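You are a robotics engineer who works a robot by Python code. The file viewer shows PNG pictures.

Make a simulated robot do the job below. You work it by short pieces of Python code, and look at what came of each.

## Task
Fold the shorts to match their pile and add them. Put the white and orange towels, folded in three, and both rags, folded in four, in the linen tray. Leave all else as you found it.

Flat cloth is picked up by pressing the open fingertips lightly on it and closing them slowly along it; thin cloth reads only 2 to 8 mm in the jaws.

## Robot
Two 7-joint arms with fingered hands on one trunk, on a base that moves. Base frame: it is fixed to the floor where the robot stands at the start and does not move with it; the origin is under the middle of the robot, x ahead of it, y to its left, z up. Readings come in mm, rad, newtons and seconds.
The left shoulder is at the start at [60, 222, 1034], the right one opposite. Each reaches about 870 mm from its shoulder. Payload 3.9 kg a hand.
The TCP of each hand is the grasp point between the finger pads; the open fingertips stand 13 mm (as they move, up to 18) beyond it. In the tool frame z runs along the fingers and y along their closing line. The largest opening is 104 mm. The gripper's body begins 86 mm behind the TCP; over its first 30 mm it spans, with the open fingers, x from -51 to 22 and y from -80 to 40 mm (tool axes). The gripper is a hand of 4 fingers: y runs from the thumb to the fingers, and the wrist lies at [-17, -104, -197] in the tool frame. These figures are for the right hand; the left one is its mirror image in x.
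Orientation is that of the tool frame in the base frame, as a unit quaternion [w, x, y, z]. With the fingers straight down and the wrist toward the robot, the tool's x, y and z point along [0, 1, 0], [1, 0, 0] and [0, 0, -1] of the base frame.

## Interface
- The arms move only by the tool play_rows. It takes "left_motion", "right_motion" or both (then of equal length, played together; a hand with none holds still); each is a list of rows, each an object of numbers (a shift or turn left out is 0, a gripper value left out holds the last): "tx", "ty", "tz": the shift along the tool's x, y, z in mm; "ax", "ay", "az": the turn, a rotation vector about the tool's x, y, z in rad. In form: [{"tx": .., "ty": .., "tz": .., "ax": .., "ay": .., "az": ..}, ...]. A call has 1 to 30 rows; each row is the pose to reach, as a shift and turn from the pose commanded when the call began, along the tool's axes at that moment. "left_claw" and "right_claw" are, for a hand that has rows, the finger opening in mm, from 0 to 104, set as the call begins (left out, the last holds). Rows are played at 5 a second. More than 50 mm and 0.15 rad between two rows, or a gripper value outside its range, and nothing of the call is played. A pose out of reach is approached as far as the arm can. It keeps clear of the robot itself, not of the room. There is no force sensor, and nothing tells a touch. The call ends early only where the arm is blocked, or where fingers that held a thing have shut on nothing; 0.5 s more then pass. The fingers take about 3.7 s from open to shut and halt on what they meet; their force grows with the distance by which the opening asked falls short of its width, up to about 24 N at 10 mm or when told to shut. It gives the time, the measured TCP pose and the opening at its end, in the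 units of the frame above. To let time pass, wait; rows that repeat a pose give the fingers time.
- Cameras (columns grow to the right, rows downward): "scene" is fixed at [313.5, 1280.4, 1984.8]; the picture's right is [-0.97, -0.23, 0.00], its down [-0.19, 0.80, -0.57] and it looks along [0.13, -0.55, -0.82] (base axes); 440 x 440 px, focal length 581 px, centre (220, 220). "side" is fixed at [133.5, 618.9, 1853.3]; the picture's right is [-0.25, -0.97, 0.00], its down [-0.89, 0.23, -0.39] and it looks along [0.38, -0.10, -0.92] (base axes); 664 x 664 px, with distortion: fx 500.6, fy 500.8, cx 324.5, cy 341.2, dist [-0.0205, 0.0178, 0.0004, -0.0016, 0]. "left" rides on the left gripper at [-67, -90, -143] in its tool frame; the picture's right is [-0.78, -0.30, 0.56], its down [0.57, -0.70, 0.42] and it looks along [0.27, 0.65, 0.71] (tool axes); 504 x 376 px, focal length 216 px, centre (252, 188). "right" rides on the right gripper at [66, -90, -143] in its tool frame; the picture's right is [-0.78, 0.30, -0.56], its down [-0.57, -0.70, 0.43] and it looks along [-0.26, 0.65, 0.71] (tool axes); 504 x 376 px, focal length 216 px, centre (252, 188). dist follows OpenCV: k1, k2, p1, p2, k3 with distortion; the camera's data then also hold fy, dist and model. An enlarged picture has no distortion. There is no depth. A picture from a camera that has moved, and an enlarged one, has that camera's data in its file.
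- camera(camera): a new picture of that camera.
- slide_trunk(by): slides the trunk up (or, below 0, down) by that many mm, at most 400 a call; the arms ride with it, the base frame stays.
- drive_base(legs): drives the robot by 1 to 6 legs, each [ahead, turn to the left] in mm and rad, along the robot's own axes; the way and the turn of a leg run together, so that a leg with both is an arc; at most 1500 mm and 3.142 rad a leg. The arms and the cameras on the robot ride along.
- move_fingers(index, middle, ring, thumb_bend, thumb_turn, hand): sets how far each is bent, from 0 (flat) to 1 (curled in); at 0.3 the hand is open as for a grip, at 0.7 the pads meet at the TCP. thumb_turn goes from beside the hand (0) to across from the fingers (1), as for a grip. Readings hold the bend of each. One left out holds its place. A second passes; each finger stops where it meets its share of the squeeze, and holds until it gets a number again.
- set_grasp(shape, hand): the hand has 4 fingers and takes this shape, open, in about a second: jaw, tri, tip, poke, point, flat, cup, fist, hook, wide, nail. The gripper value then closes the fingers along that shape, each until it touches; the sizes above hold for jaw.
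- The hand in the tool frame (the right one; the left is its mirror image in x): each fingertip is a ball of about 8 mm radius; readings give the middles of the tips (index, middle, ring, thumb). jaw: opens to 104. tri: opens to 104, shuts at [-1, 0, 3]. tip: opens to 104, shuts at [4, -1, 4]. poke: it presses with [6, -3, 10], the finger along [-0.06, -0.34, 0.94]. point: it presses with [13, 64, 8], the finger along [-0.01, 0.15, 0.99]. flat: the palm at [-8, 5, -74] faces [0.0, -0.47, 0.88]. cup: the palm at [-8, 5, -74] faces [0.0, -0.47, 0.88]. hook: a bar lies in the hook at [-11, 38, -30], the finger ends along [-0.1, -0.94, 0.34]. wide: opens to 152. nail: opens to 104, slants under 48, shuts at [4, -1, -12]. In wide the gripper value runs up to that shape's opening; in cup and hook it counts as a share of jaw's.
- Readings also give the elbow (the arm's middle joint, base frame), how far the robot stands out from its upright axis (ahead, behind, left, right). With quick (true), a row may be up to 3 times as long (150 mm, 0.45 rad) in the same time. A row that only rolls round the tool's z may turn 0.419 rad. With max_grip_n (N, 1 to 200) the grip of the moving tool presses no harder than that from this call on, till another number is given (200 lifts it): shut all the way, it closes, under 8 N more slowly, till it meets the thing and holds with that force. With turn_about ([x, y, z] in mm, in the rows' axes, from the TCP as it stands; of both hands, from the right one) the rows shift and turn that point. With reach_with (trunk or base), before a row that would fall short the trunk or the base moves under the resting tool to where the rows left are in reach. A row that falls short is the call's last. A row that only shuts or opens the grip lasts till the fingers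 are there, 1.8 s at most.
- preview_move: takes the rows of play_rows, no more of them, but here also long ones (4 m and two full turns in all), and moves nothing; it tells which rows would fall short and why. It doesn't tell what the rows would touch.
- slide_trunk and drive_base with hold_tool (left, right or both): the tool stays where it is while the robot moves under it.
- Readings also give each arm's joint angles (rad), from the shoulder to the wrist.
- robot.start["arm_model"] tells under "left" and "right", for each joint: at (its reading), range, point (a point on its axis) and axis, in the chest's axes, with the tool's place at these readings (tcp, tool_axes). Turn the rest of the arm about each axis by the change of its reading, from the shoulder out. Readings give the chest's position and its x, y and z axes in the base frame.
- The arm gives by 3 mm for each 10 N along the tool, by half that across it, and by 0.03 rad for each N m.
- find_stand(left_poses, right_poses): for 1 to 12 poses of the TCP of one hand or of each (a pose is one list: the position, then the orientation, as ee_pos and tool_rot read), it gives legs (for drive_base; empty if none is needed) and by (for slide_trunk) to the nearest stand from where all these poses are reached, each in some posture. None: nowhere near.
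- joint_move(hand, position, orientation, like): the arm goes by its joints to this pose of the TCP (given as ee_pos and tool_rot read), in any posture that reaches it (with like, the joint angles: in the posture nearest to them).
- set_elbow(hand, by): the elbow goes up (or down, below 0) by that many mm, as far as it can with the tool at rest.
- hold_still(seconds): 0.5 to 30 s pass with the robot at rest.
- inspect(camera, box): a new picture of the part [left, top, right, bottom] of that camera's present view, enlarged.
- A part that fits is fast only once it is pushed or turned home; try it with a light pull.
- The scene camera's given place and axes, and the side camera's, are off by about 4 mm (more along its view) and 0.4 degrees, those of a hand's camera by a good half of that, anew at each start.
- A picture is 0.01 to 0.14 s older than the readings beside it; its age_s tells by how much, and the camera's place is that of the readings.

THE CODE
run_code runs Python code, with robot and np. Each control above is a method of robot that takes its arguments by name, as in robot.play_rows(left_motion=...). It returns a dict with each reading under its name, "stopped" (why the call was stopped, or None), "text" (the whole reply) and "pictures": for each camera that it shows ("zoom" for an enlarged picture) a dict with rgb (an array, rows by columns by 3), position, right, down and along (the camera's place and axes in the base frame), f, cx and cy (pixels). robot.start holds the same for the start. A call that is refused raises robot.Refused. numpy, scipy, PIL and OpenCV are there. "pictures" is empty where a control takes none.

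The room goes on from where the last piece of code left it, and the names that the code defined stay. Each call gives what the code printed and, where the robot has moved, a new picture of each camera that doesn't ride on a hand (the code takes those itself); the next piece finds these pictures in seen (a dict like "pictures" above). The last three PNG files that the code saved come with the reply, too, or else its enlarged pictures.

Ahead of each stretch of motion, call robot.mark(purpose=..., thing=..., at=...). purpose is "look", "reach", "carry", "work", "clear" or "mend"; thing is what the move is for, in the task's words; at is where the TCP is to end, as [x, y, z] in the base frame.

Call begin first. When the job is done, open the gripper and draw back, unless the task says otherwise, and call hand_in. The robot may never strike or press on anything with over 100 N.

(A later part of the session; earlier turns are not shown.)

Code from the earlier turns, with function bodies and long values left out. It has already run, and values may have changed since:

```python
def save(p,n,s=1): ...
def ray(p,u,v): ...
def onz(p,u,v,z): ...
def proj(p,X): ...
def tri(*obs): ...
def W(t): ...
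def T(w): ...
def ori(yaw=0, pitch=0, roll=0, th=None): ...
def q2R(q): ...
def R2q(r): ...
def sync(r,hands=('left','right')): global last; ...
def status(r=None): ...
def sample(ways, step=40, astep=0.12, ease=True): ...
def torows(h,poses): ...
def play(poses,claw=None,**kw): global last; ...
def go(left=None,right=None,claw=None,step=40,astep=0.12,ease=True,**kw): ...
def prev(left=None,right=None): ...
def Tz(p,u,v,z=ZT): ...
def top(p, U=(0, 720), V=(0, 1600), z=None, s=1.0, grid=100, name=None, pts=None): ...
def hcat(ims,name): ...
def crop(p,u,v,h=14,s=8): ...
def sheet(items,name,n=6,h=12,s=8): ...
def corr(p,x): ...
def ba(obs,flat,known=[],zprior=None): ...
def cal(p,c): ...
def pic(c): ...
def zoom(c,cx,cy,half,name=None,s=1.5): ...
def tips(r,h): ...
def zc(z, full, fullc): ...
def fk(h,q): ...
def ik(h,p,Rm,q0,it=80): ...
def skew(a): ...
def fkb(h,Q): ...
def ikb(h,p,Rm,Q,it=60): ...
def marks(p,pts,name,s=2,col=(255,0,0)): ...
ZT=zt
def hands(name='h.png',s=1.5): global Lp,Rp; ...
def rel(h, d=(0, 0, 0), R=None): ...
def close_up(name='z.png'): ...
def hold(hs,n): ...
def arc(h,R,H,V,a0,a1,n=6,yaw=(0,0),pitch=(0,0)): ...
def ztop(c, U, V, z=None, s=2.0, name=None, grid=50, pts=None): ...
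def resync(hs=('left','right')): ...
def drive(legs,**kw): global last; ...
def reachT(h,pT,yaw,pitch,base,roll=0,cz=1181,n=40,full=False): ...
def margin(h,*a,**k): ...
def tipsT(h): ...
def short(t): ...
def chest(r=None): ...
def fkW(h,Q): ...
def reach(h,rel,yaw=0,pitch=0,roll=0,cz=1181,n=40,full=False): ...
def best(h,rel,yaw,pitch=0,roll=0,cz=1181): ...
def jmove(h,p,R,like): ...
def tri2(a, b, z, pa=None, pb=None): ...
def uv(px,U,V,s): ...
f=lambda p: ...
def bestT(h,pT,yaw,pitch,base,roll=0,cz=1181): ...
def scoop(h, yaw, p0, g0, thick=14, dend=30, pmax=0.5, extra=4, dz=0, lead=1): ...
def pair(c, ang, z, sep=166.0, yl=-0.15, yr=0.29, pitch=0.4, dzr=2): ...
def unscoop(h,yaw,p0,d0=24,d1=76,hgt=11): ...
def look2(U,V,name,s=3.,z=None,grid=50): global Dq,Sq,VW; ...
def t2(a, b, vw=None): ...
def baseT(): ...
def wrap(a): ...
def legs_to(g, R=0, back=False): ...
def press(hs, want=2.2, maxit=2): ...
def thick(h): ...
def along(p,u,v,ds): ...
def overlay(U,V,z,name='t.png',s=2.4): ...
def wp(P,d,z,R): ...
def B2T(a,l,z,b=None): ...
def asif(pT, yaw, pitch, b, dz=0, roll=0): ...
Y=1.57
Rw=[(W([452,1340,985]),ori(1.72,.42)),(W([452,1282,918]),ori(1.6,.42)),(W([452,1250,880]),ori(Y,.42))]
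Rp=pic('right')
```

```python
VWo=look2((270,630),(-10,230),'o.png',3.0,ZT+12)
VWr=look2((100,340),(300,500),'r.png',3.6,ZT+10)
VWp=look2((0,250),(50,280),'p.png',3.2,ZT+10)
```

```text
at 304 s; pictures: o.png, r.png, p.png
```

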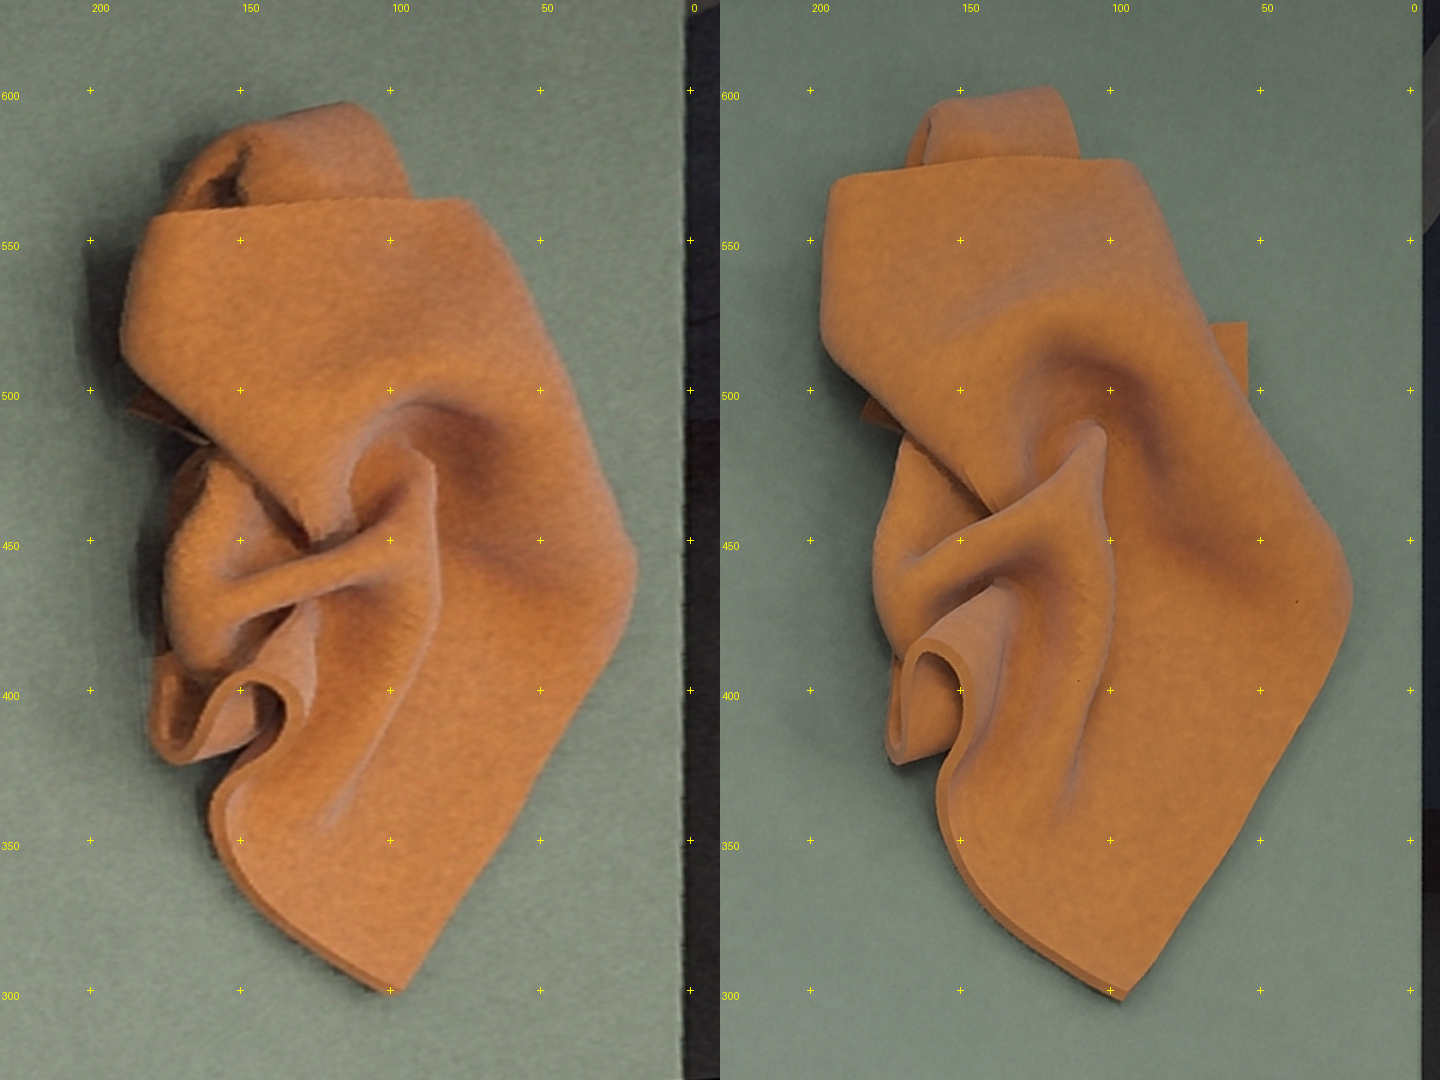

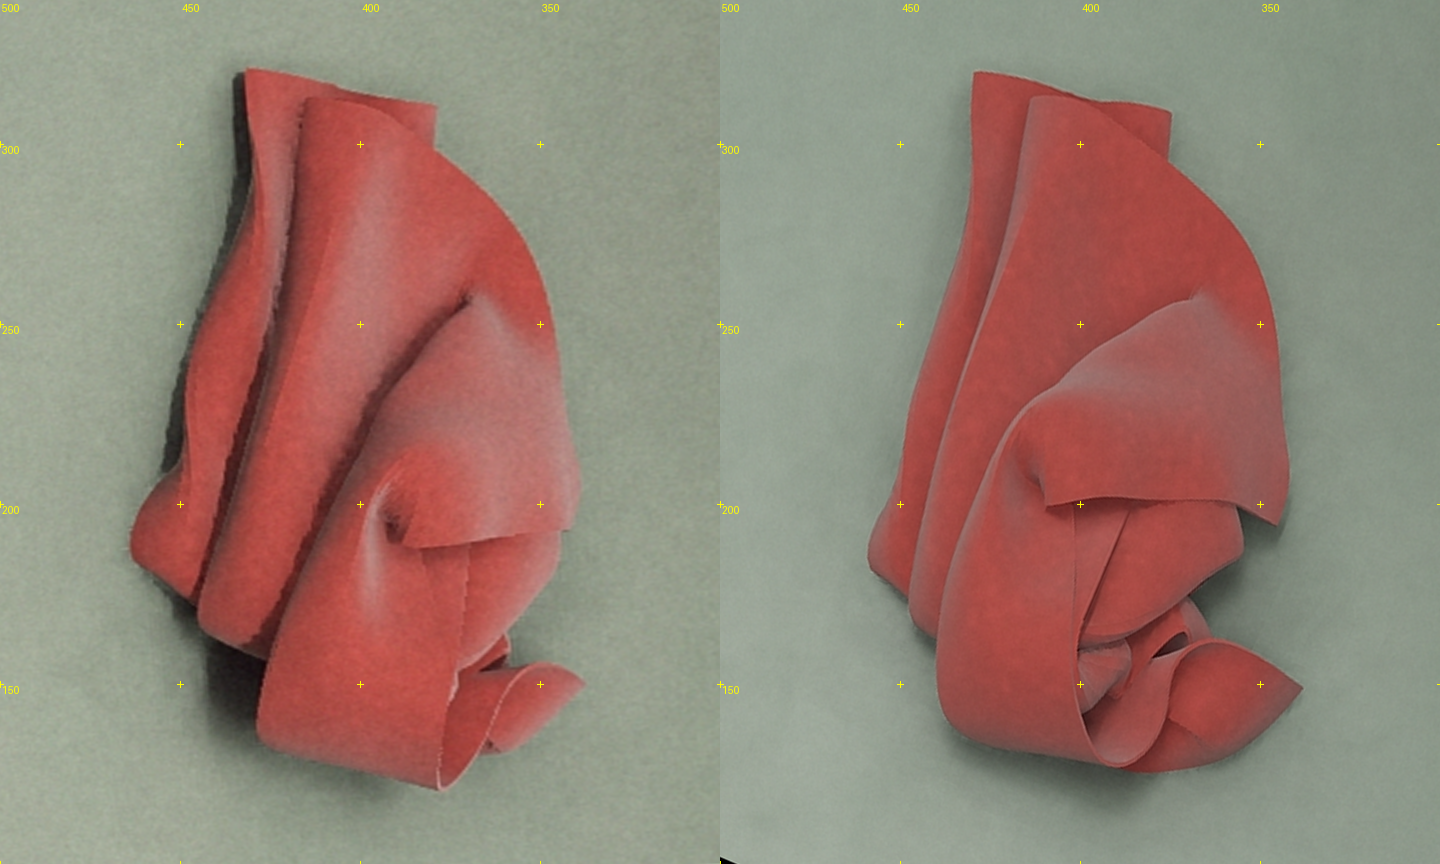

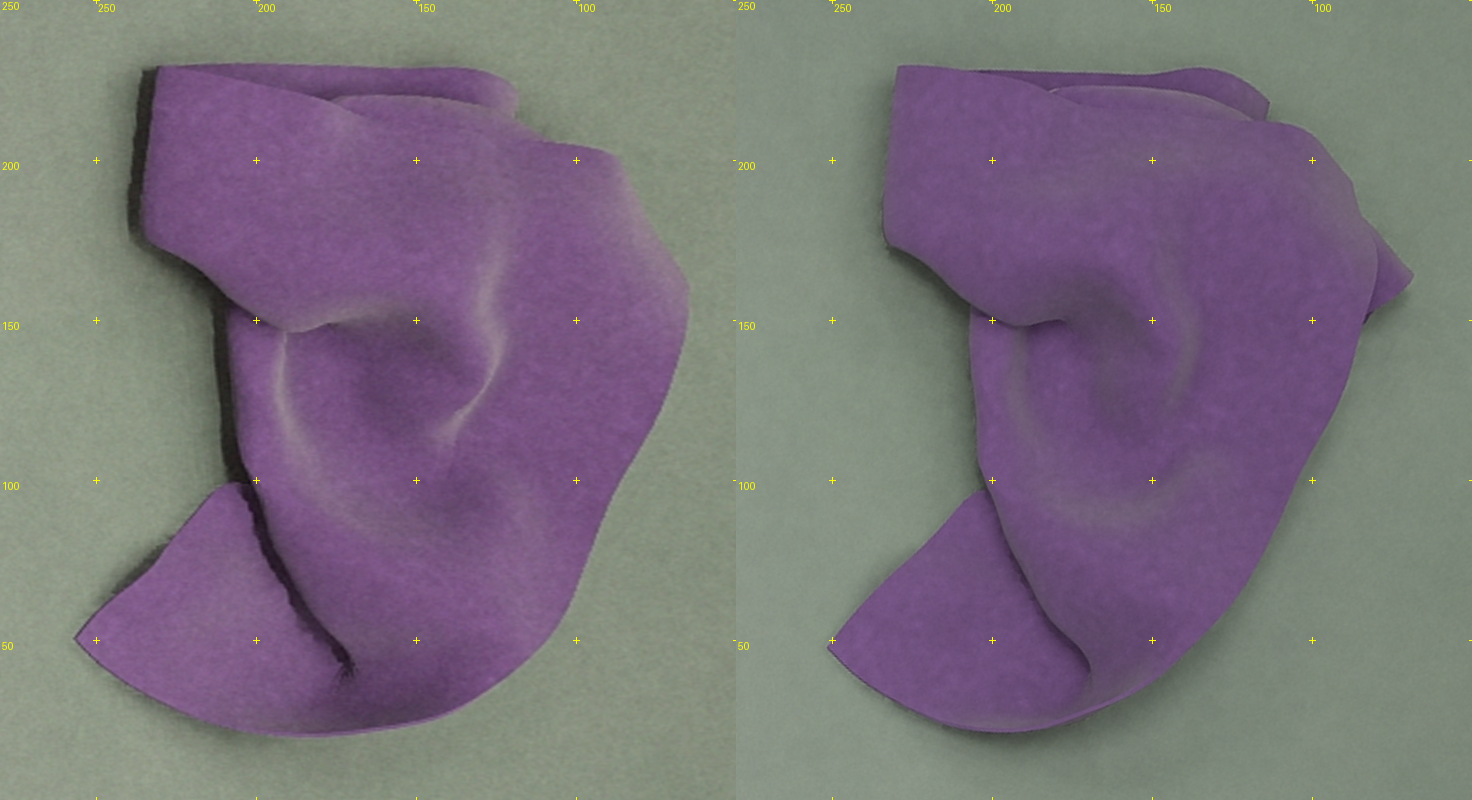

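```python
robot.mark(purpose='reach',thing='orange towel',at=[float(a) for a in W([322,105,837])])
drive([[-450,0],[0,-1.3]]);status()
```

```text
left T [ 135.5 1041.8 1008.8] err [ 0.2  0.6 -1.2] rot err 0.003 gap 46.5 elb [-336. 1105. 1227.] q [-1.17  1.46  1.01  2.51  1.32 -0.71  0.39]
right T [  46.7   50.7 1009.2] err [-4.2 -4.9 -0.8] rot err 0.004 gap 46.9 elb [-260.  238. 1013.] q [-0.73  0.51  1.46  2.11  1.64 -1.71 -0.65]
base [-209.  625.] 0.2 chest z 1181.6 t 309.7 stopped None
at 310 s; pictures: scene, side
```

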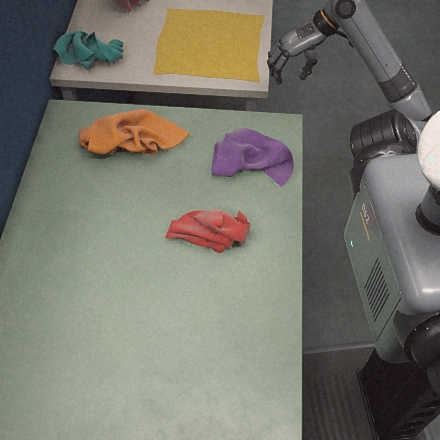

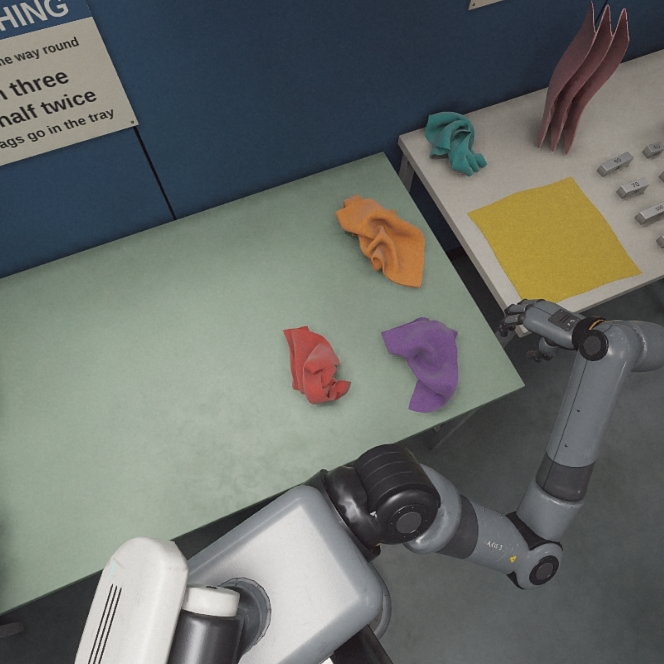

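```python
resync()
yA=-.5;RA=ori(yA,.08)
Rw=[(W([270,108,960]),ori(-.35,.08)),(W([327,108,880]),RA)]
S=sample(dict(right=Rw),40,.12,True);t=prev(right=S['right']+[(W([327,108,836]),RA)]);print(short(t))
if t.startswith('every'):
    play(S);status();resync(['right'])
    Rp=pic('right');save(Rp,'h.png',2.)
    top(Rp,(250,450),(10,210),ZT+4,4,50,'t.png',pts=list(tipsT('right')))
```

```text
every row is in reach
left T [ 135.1 1042.  1008.9] err [ 0.1  0.2 -0.6] rot err 0.000 gap 46.5 elb [-336. 1105. 1227.] q [-1.17  1.46  1.01  2.51  1.32 -0.71  0.39]
right T [327.7 108.3 878.9] err [ 0.6  0.4 -1.1] rot err 0.005 gap 46.7 elb [-111.  226.  964.] q [-0.28  0.66  0.46  1.94  0.41 -1.24  0.51]
base [-209.  625.] 0.2 chest z 1181.6 t 312.2 stopped None
at 312 s; pictures: scene, side, h.png, t.png
```

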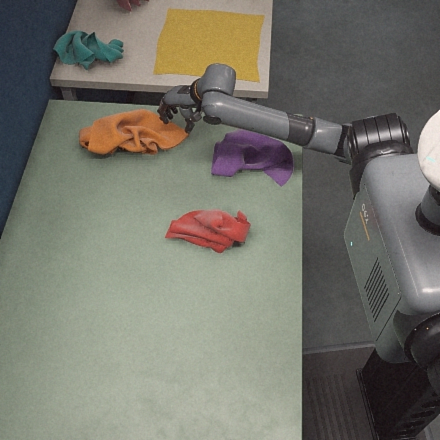

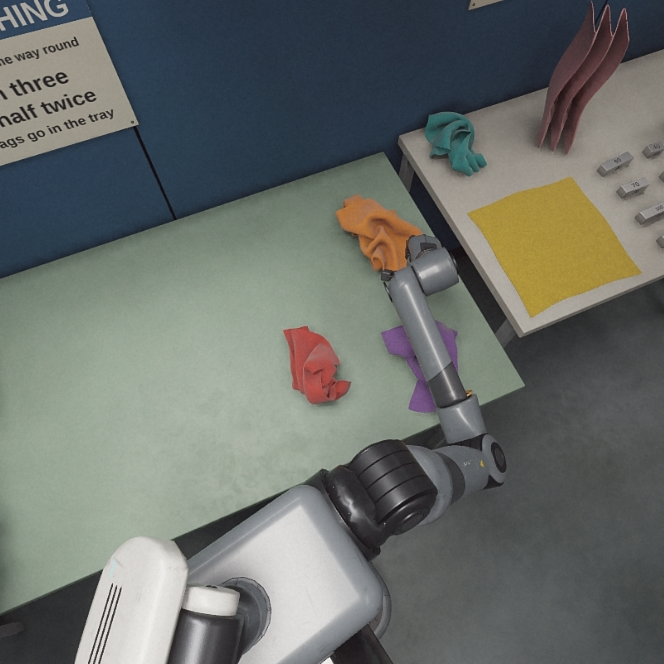

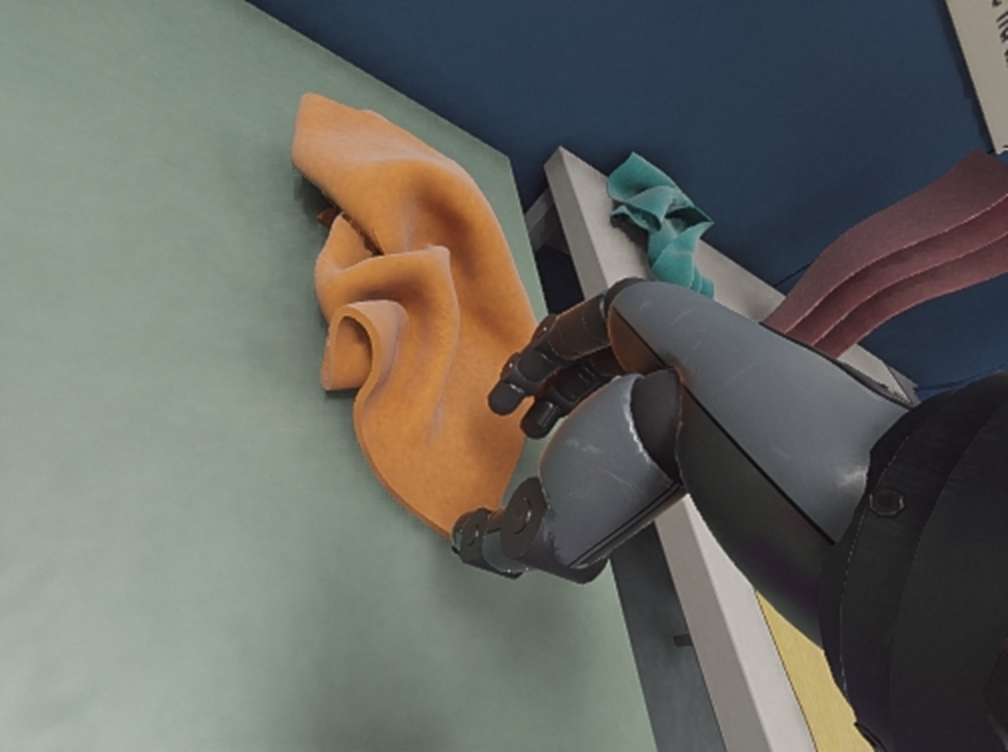

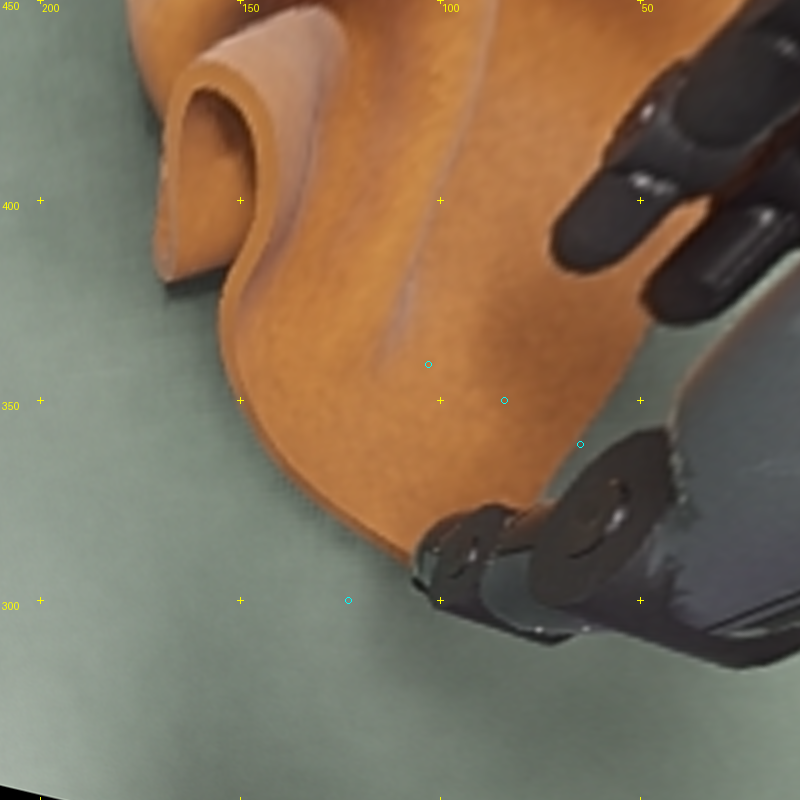

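```python
go(right=[(W([330.5,105,851]),RA),(W([330.5,105,835]),RA)],step=20)
press(('right',))
play(hold(['right'],10),dict(right=0));status();print(thick('right'))
zoom('right',242,245,80,'z.png',1.6)
```

```text
give {'right': np.float64(3.5)} z {'right': 835.2}
left T [ 134.9 1043.  1008.5] err [-0.2  1.2 -1. ] rot err 0.002 gap 46.5 elb [-336. 1105. 1227.] q [-1.17  1.46  1.01  2.5   1.32 -0.71  0.39]
right T [331.3 105.3 836.1] err [0.7 0.4 4.4] rot err 0.011 gap 0.0 elb [-114.  237.  954.] q [-0.27  0.61  0.41  1.85  0.34 -1.12  0.51]
base [-209.  625.] 0.2 chest z 1181.7 t 318.4 stopped None
[3.2 5.5]
at 318 s; pictures: scene, side, z.png
```

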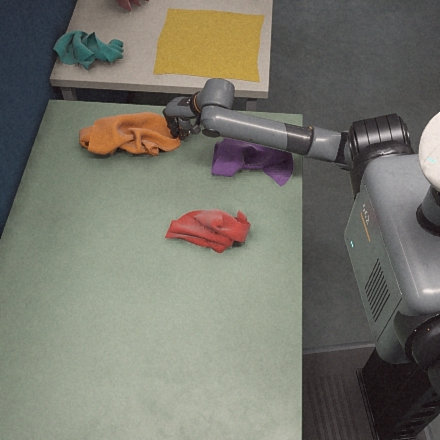

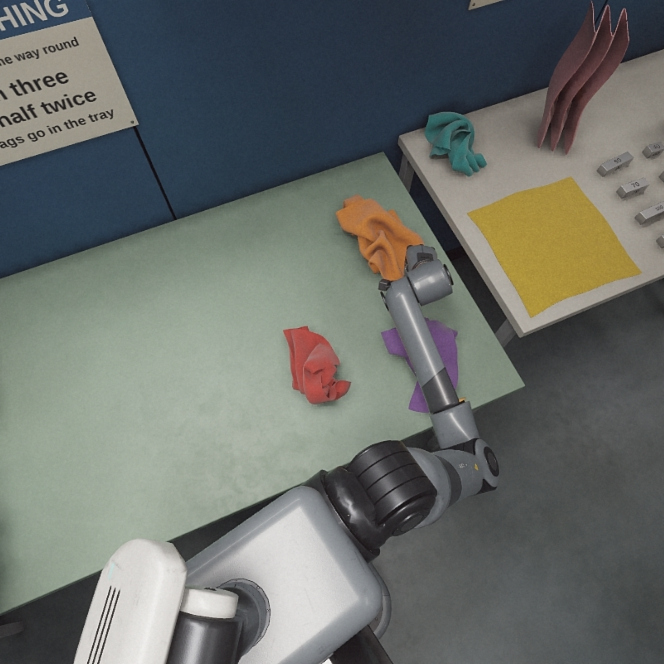

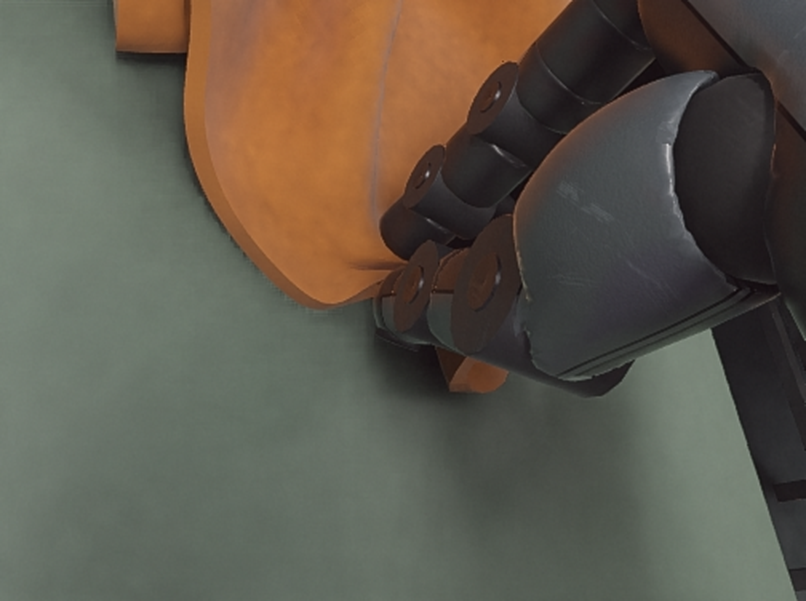

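```python
robot.mark(purpose='work',thing='orange towel',at=[float(a) for a in W([400,620,1330])])
go(right=[(W([333,108,860]),RA),(W([350,125,950]),ori(-.45,.15))],step=25);status();print(thick('right'))
zoom('right',242,245,80,'z.png',1.6);zoom('scene',160,115,50,'z2.png',1.6)
```

```text
left T [ 135.4 1042.  1008.7] err [ 0.4  0.3 -0.8] rot err 0.001 gap 46.5 elb [-336. 1105. 1227.] q [-1.17  1.46  1.01  2.5   1.32 -0.71  0.39]
right T [350.9 125.7 949.3] err [ 0.8  0.8 -0.7] rot err 0.006 gap 0.0 elb [-85. 215. 974.] q [-0.2   0.72  0.49  2.01  0.44 -1.34  0.51]
base [-209.  625.] 0.2 chest z 1181.7 t 320.3 stopped None
[2.  2.8]
at 321 s; pictures: scene, side, z.png, z2.png
```

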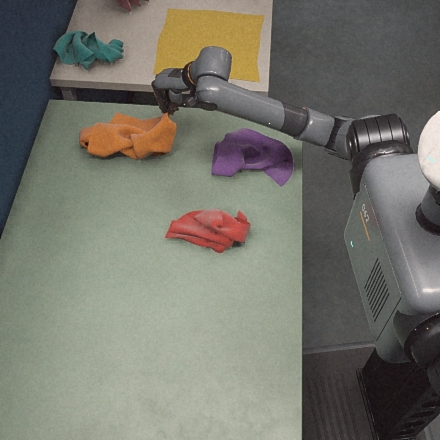

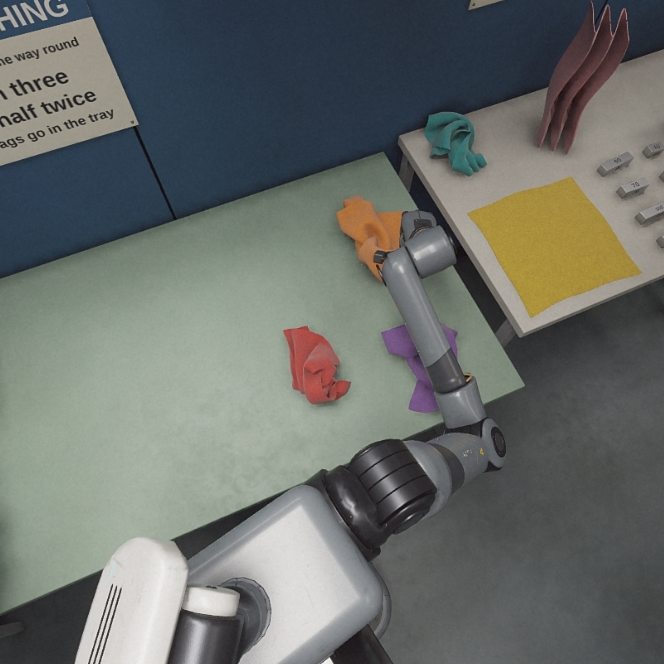

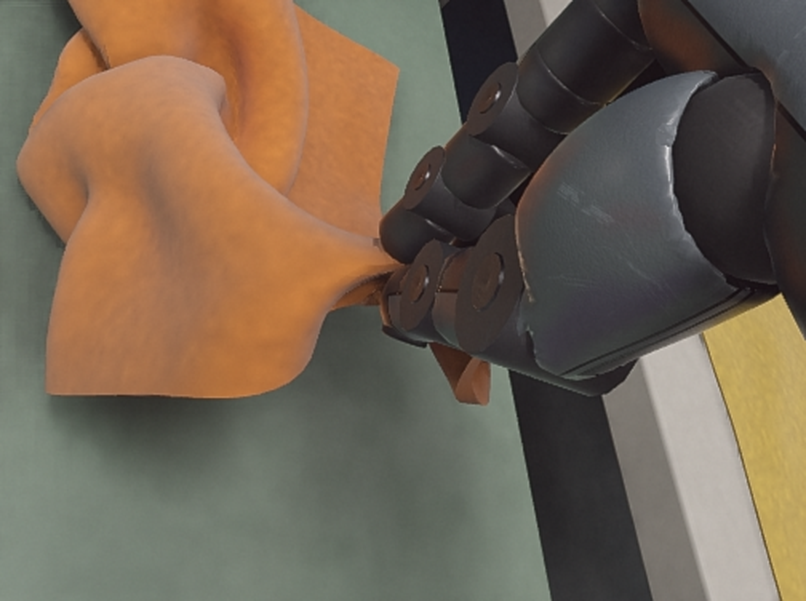

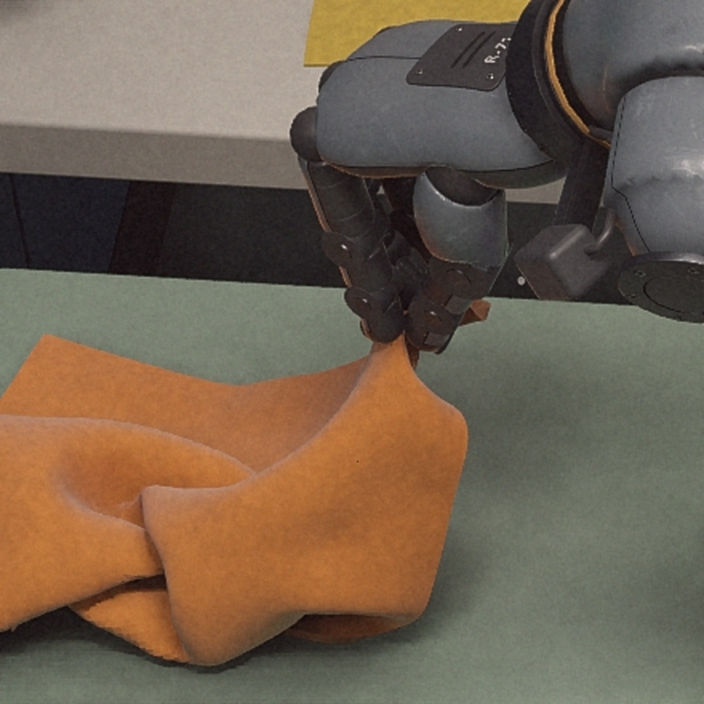

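```python
VWo=look2((270,630),(-30,230),'o.png',2.8,ZT+6)
Rp=pic('right');save(Rp,'h.png',2.)
zoom('side',385,230,55,'z2.png',1.3)
```

```text
at 321 s; pictures: o.png, h.png, z2.png
```

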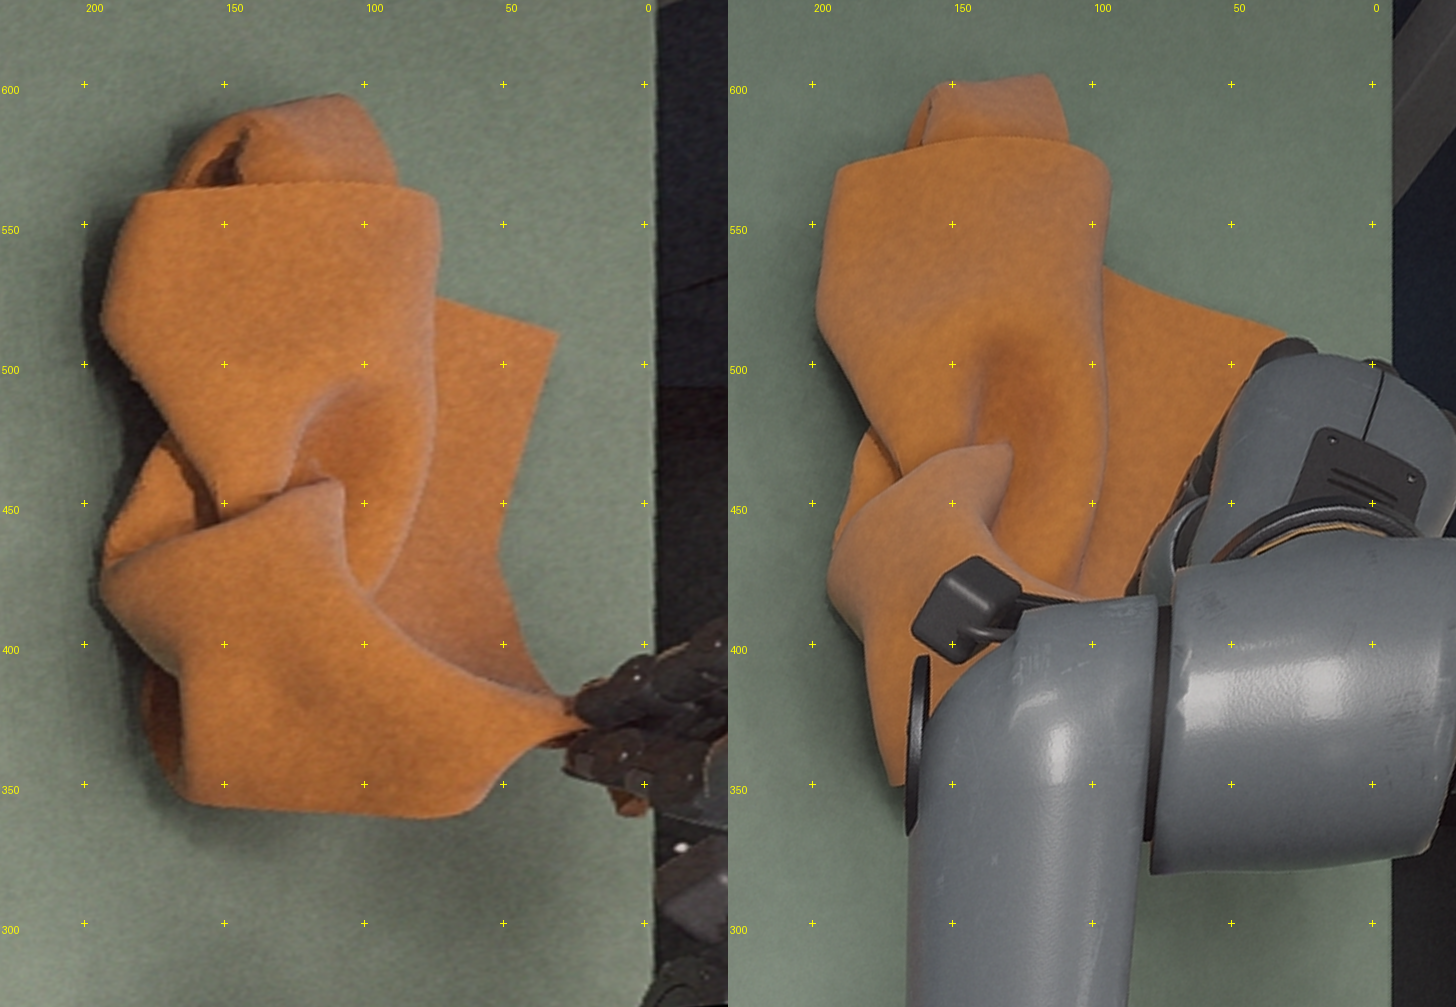

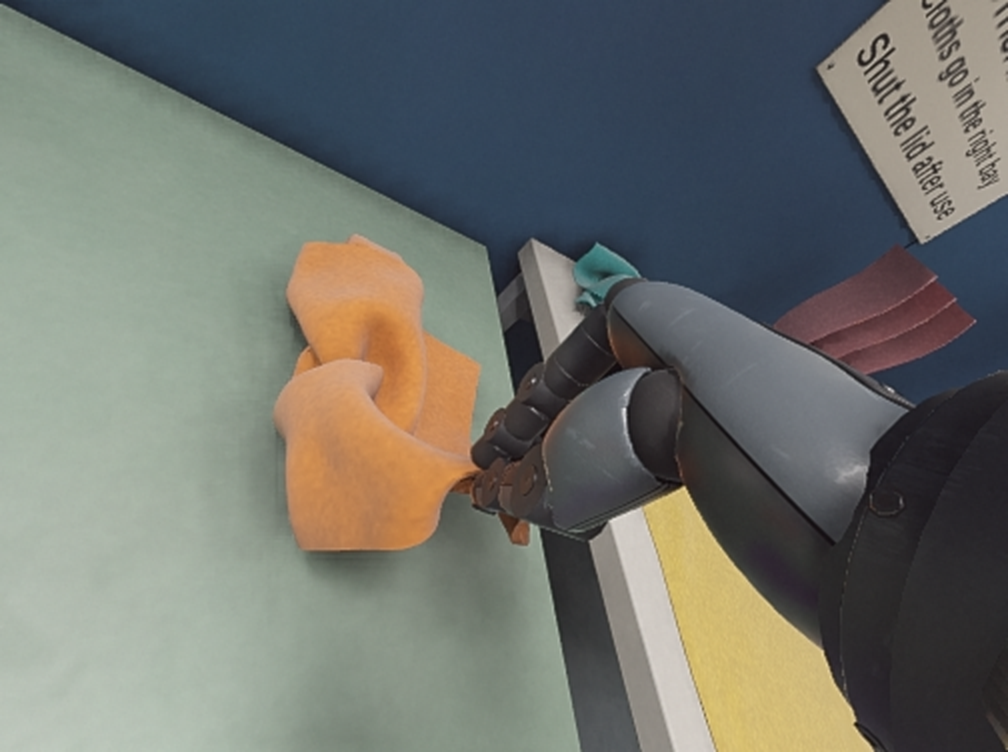

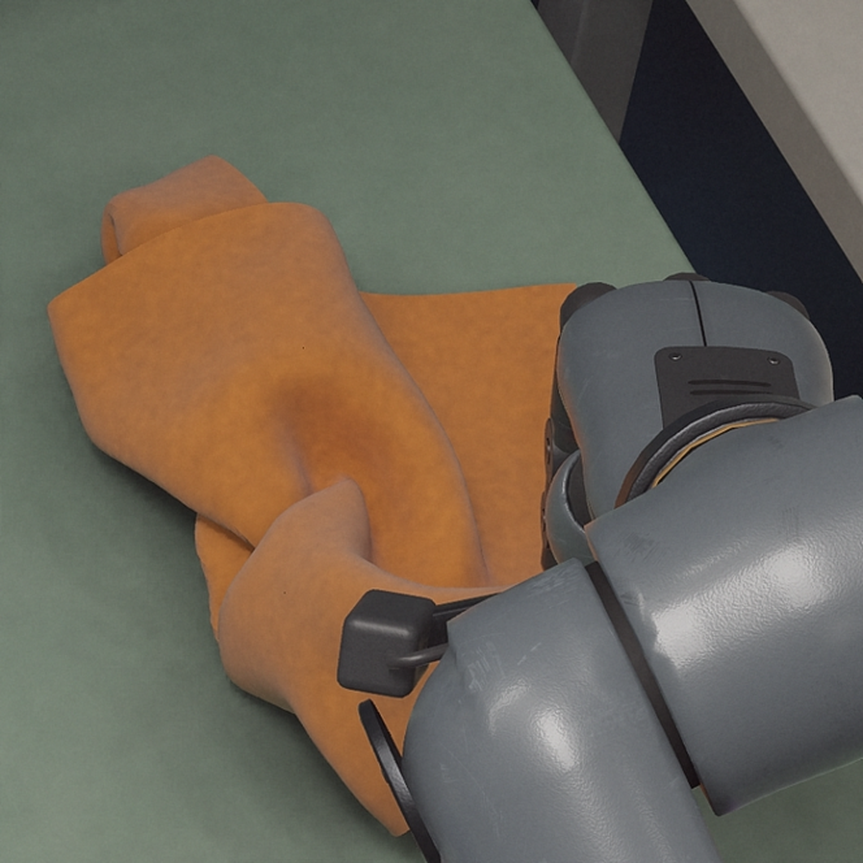

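```python
Rw=[(W([405,150,1090]),ori(-.3,.3)),(W([430,230,1250]),ori(.1,.5)),(W([450,400,1320]),ori(.6,.6)),(W([450,560,1320]),ori(.9,.6))]
S=sample(dict(right=Rw),30,.1,True);t=prev(right=Rw);print(len(S['right']),short(t))
if t.startswith('every'):
    play(S);status();print(thick('right'))
    hands();zoom('scene',130,280,150,'z.png',2);zoom('side',220,230,150,'z2.png',1.4)
```

```text
24 every row is in reach
left T [ 135.5 1042.  1008.5] err [ 0.5  0.3 -1. ] rot err 0.001 gap 46.5 elb [-336. 1105. 1227.] q [-1.17  1.46  1.01  2.51  1.32 -0.71  0.39]
right T [ 452.8  560.9 1317.5] err [ 2.7  1.3 -2.5] rot err 0.012 gap 0.0 elb [ 165.  277. 1141.] q [ 0.99  0.93 -0.04  1.81  1.33 -1.28  0.08]
base [-209.  625.] 0.2 chest z 1181.4 t 326.3 stopped None
[0.1 2.9]
at 329 s; pictures: scene, side, h.png, z.png, z2.png
```

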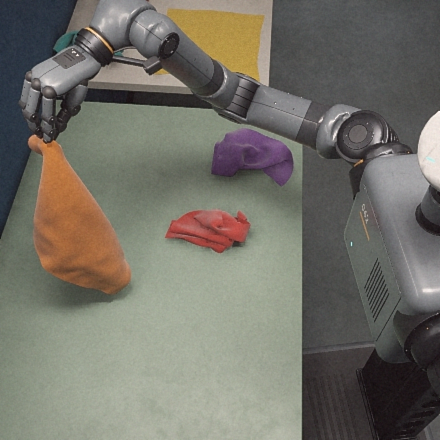

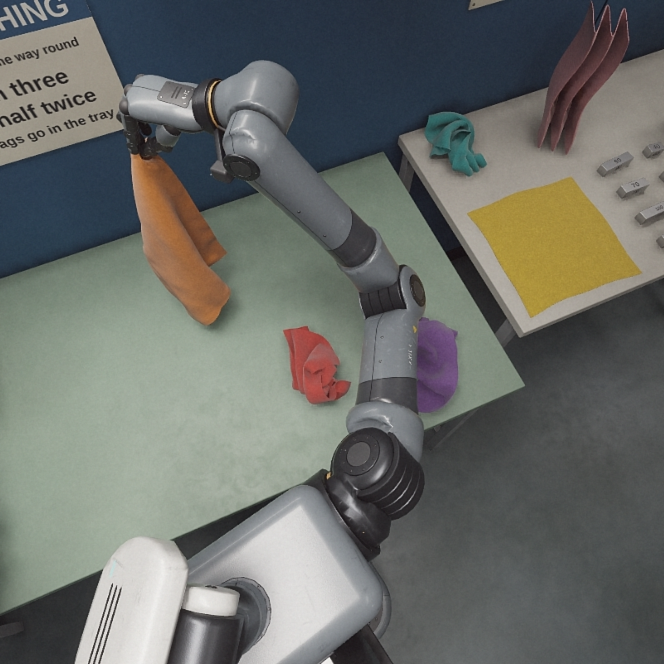

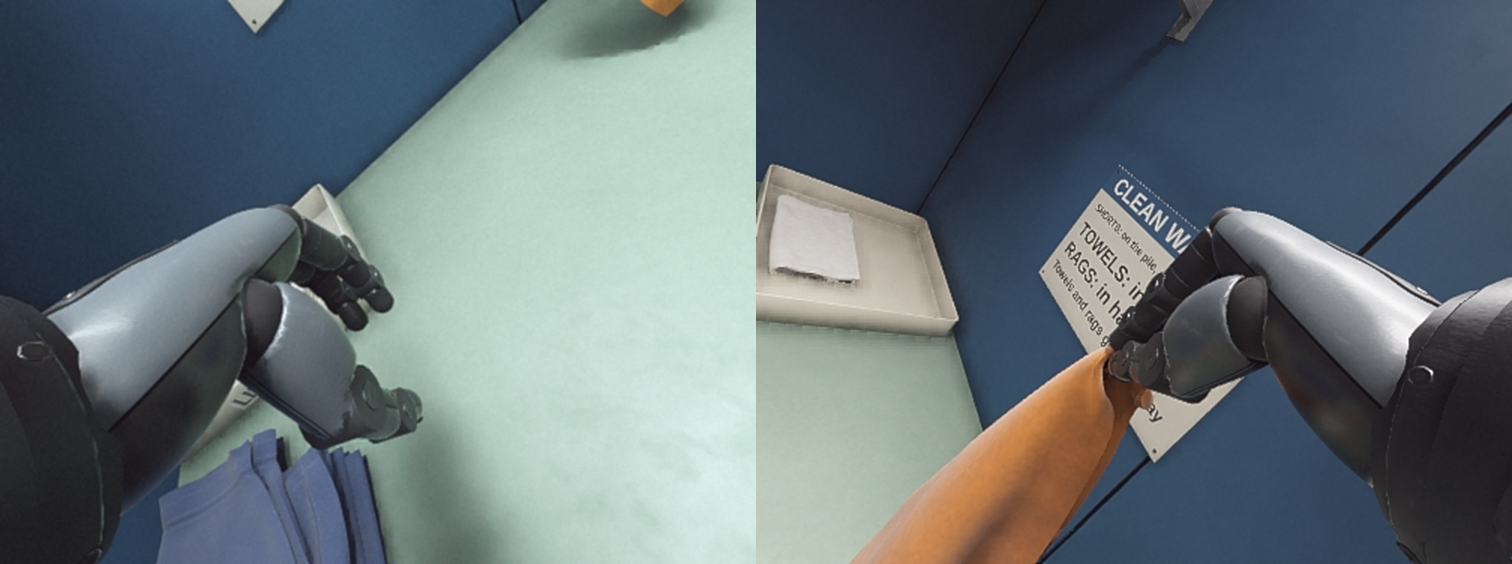

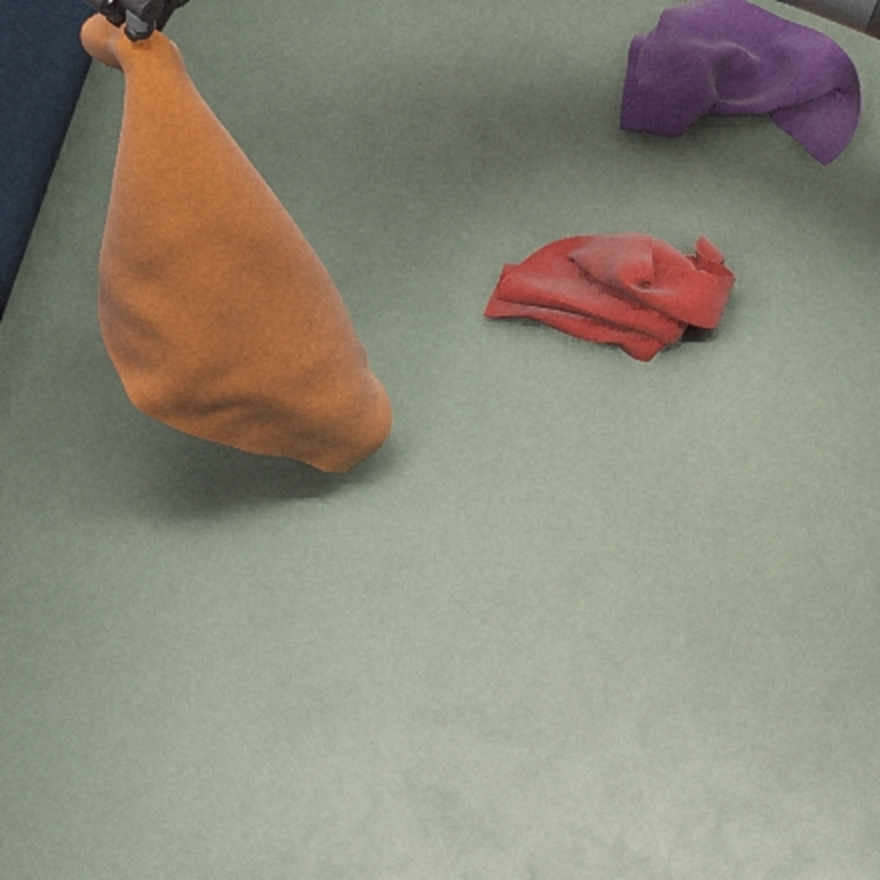

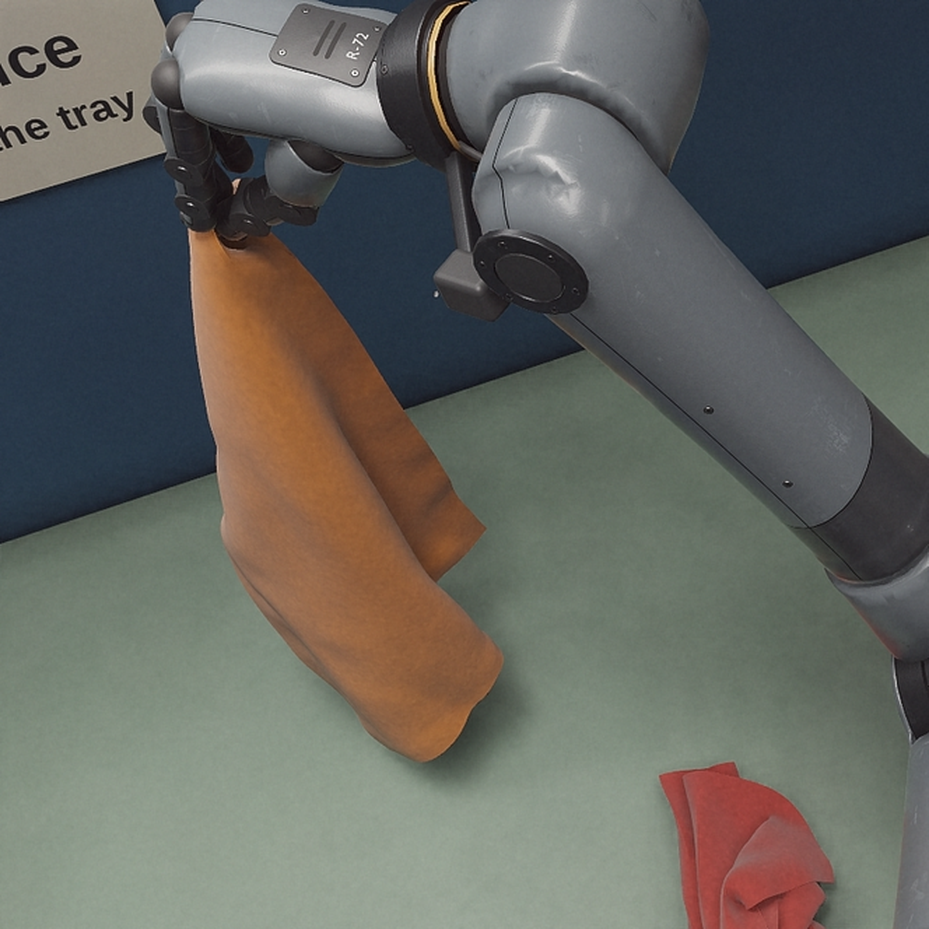

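```python
P0=np.array([470,515.]);dr=np.array([np.cos(1.92),np.sin(1.92)])
def tp(x,z,y,p): return (W([*(P0+dr*x),z]),ori(y,p))
Rw=[tp(0,1295,.9,.55),tp(70,1235,.95,.45),tp(190,1115,1.0,.3),tp(310,985,1.05,.1),tp(400,890,1.1,-.05),tp(440,856,1.1,-.15)]
S=sample(dict(right=Rw),30,.1,True);t=prev(right=Rw);print(len(S['right']),short(t))
if t.startswith('every'):
    robot.mark(purpose='work',thing='orange towel',at=[float(a) for a in Rw[-1][0]])
    play(S);status();print(thick('right'))
    hands();look2((150,680),(430,1000),'l.png',1.35,ZT+8)
```

```text
24 every row is in reach
left T [ 135.4 1041.9 1008.6] err [ 0.4  0.2 -0.9] rot err 0.001 gap 46.5 elb [-336. 1105. 1227.] q [-1.17  1.46  1.01  2.51  1.32 -0.71  0.39]
right T [323.2 927.7 852.7] err [ 3.8 -0.2 -3.3] rot err 0.003 gap 0.0 elb [ 152.  539. 1057.] q [ 1.1   0.03 -1.04  1.12  0.82 -1.14  0.3 ]
base [-209.  625.] 0.2 chest z 1181.4 t 338.8 stopped None
[-1.2  2.9]
at 339 s; pictures: scene, side, h.png, l.png
```

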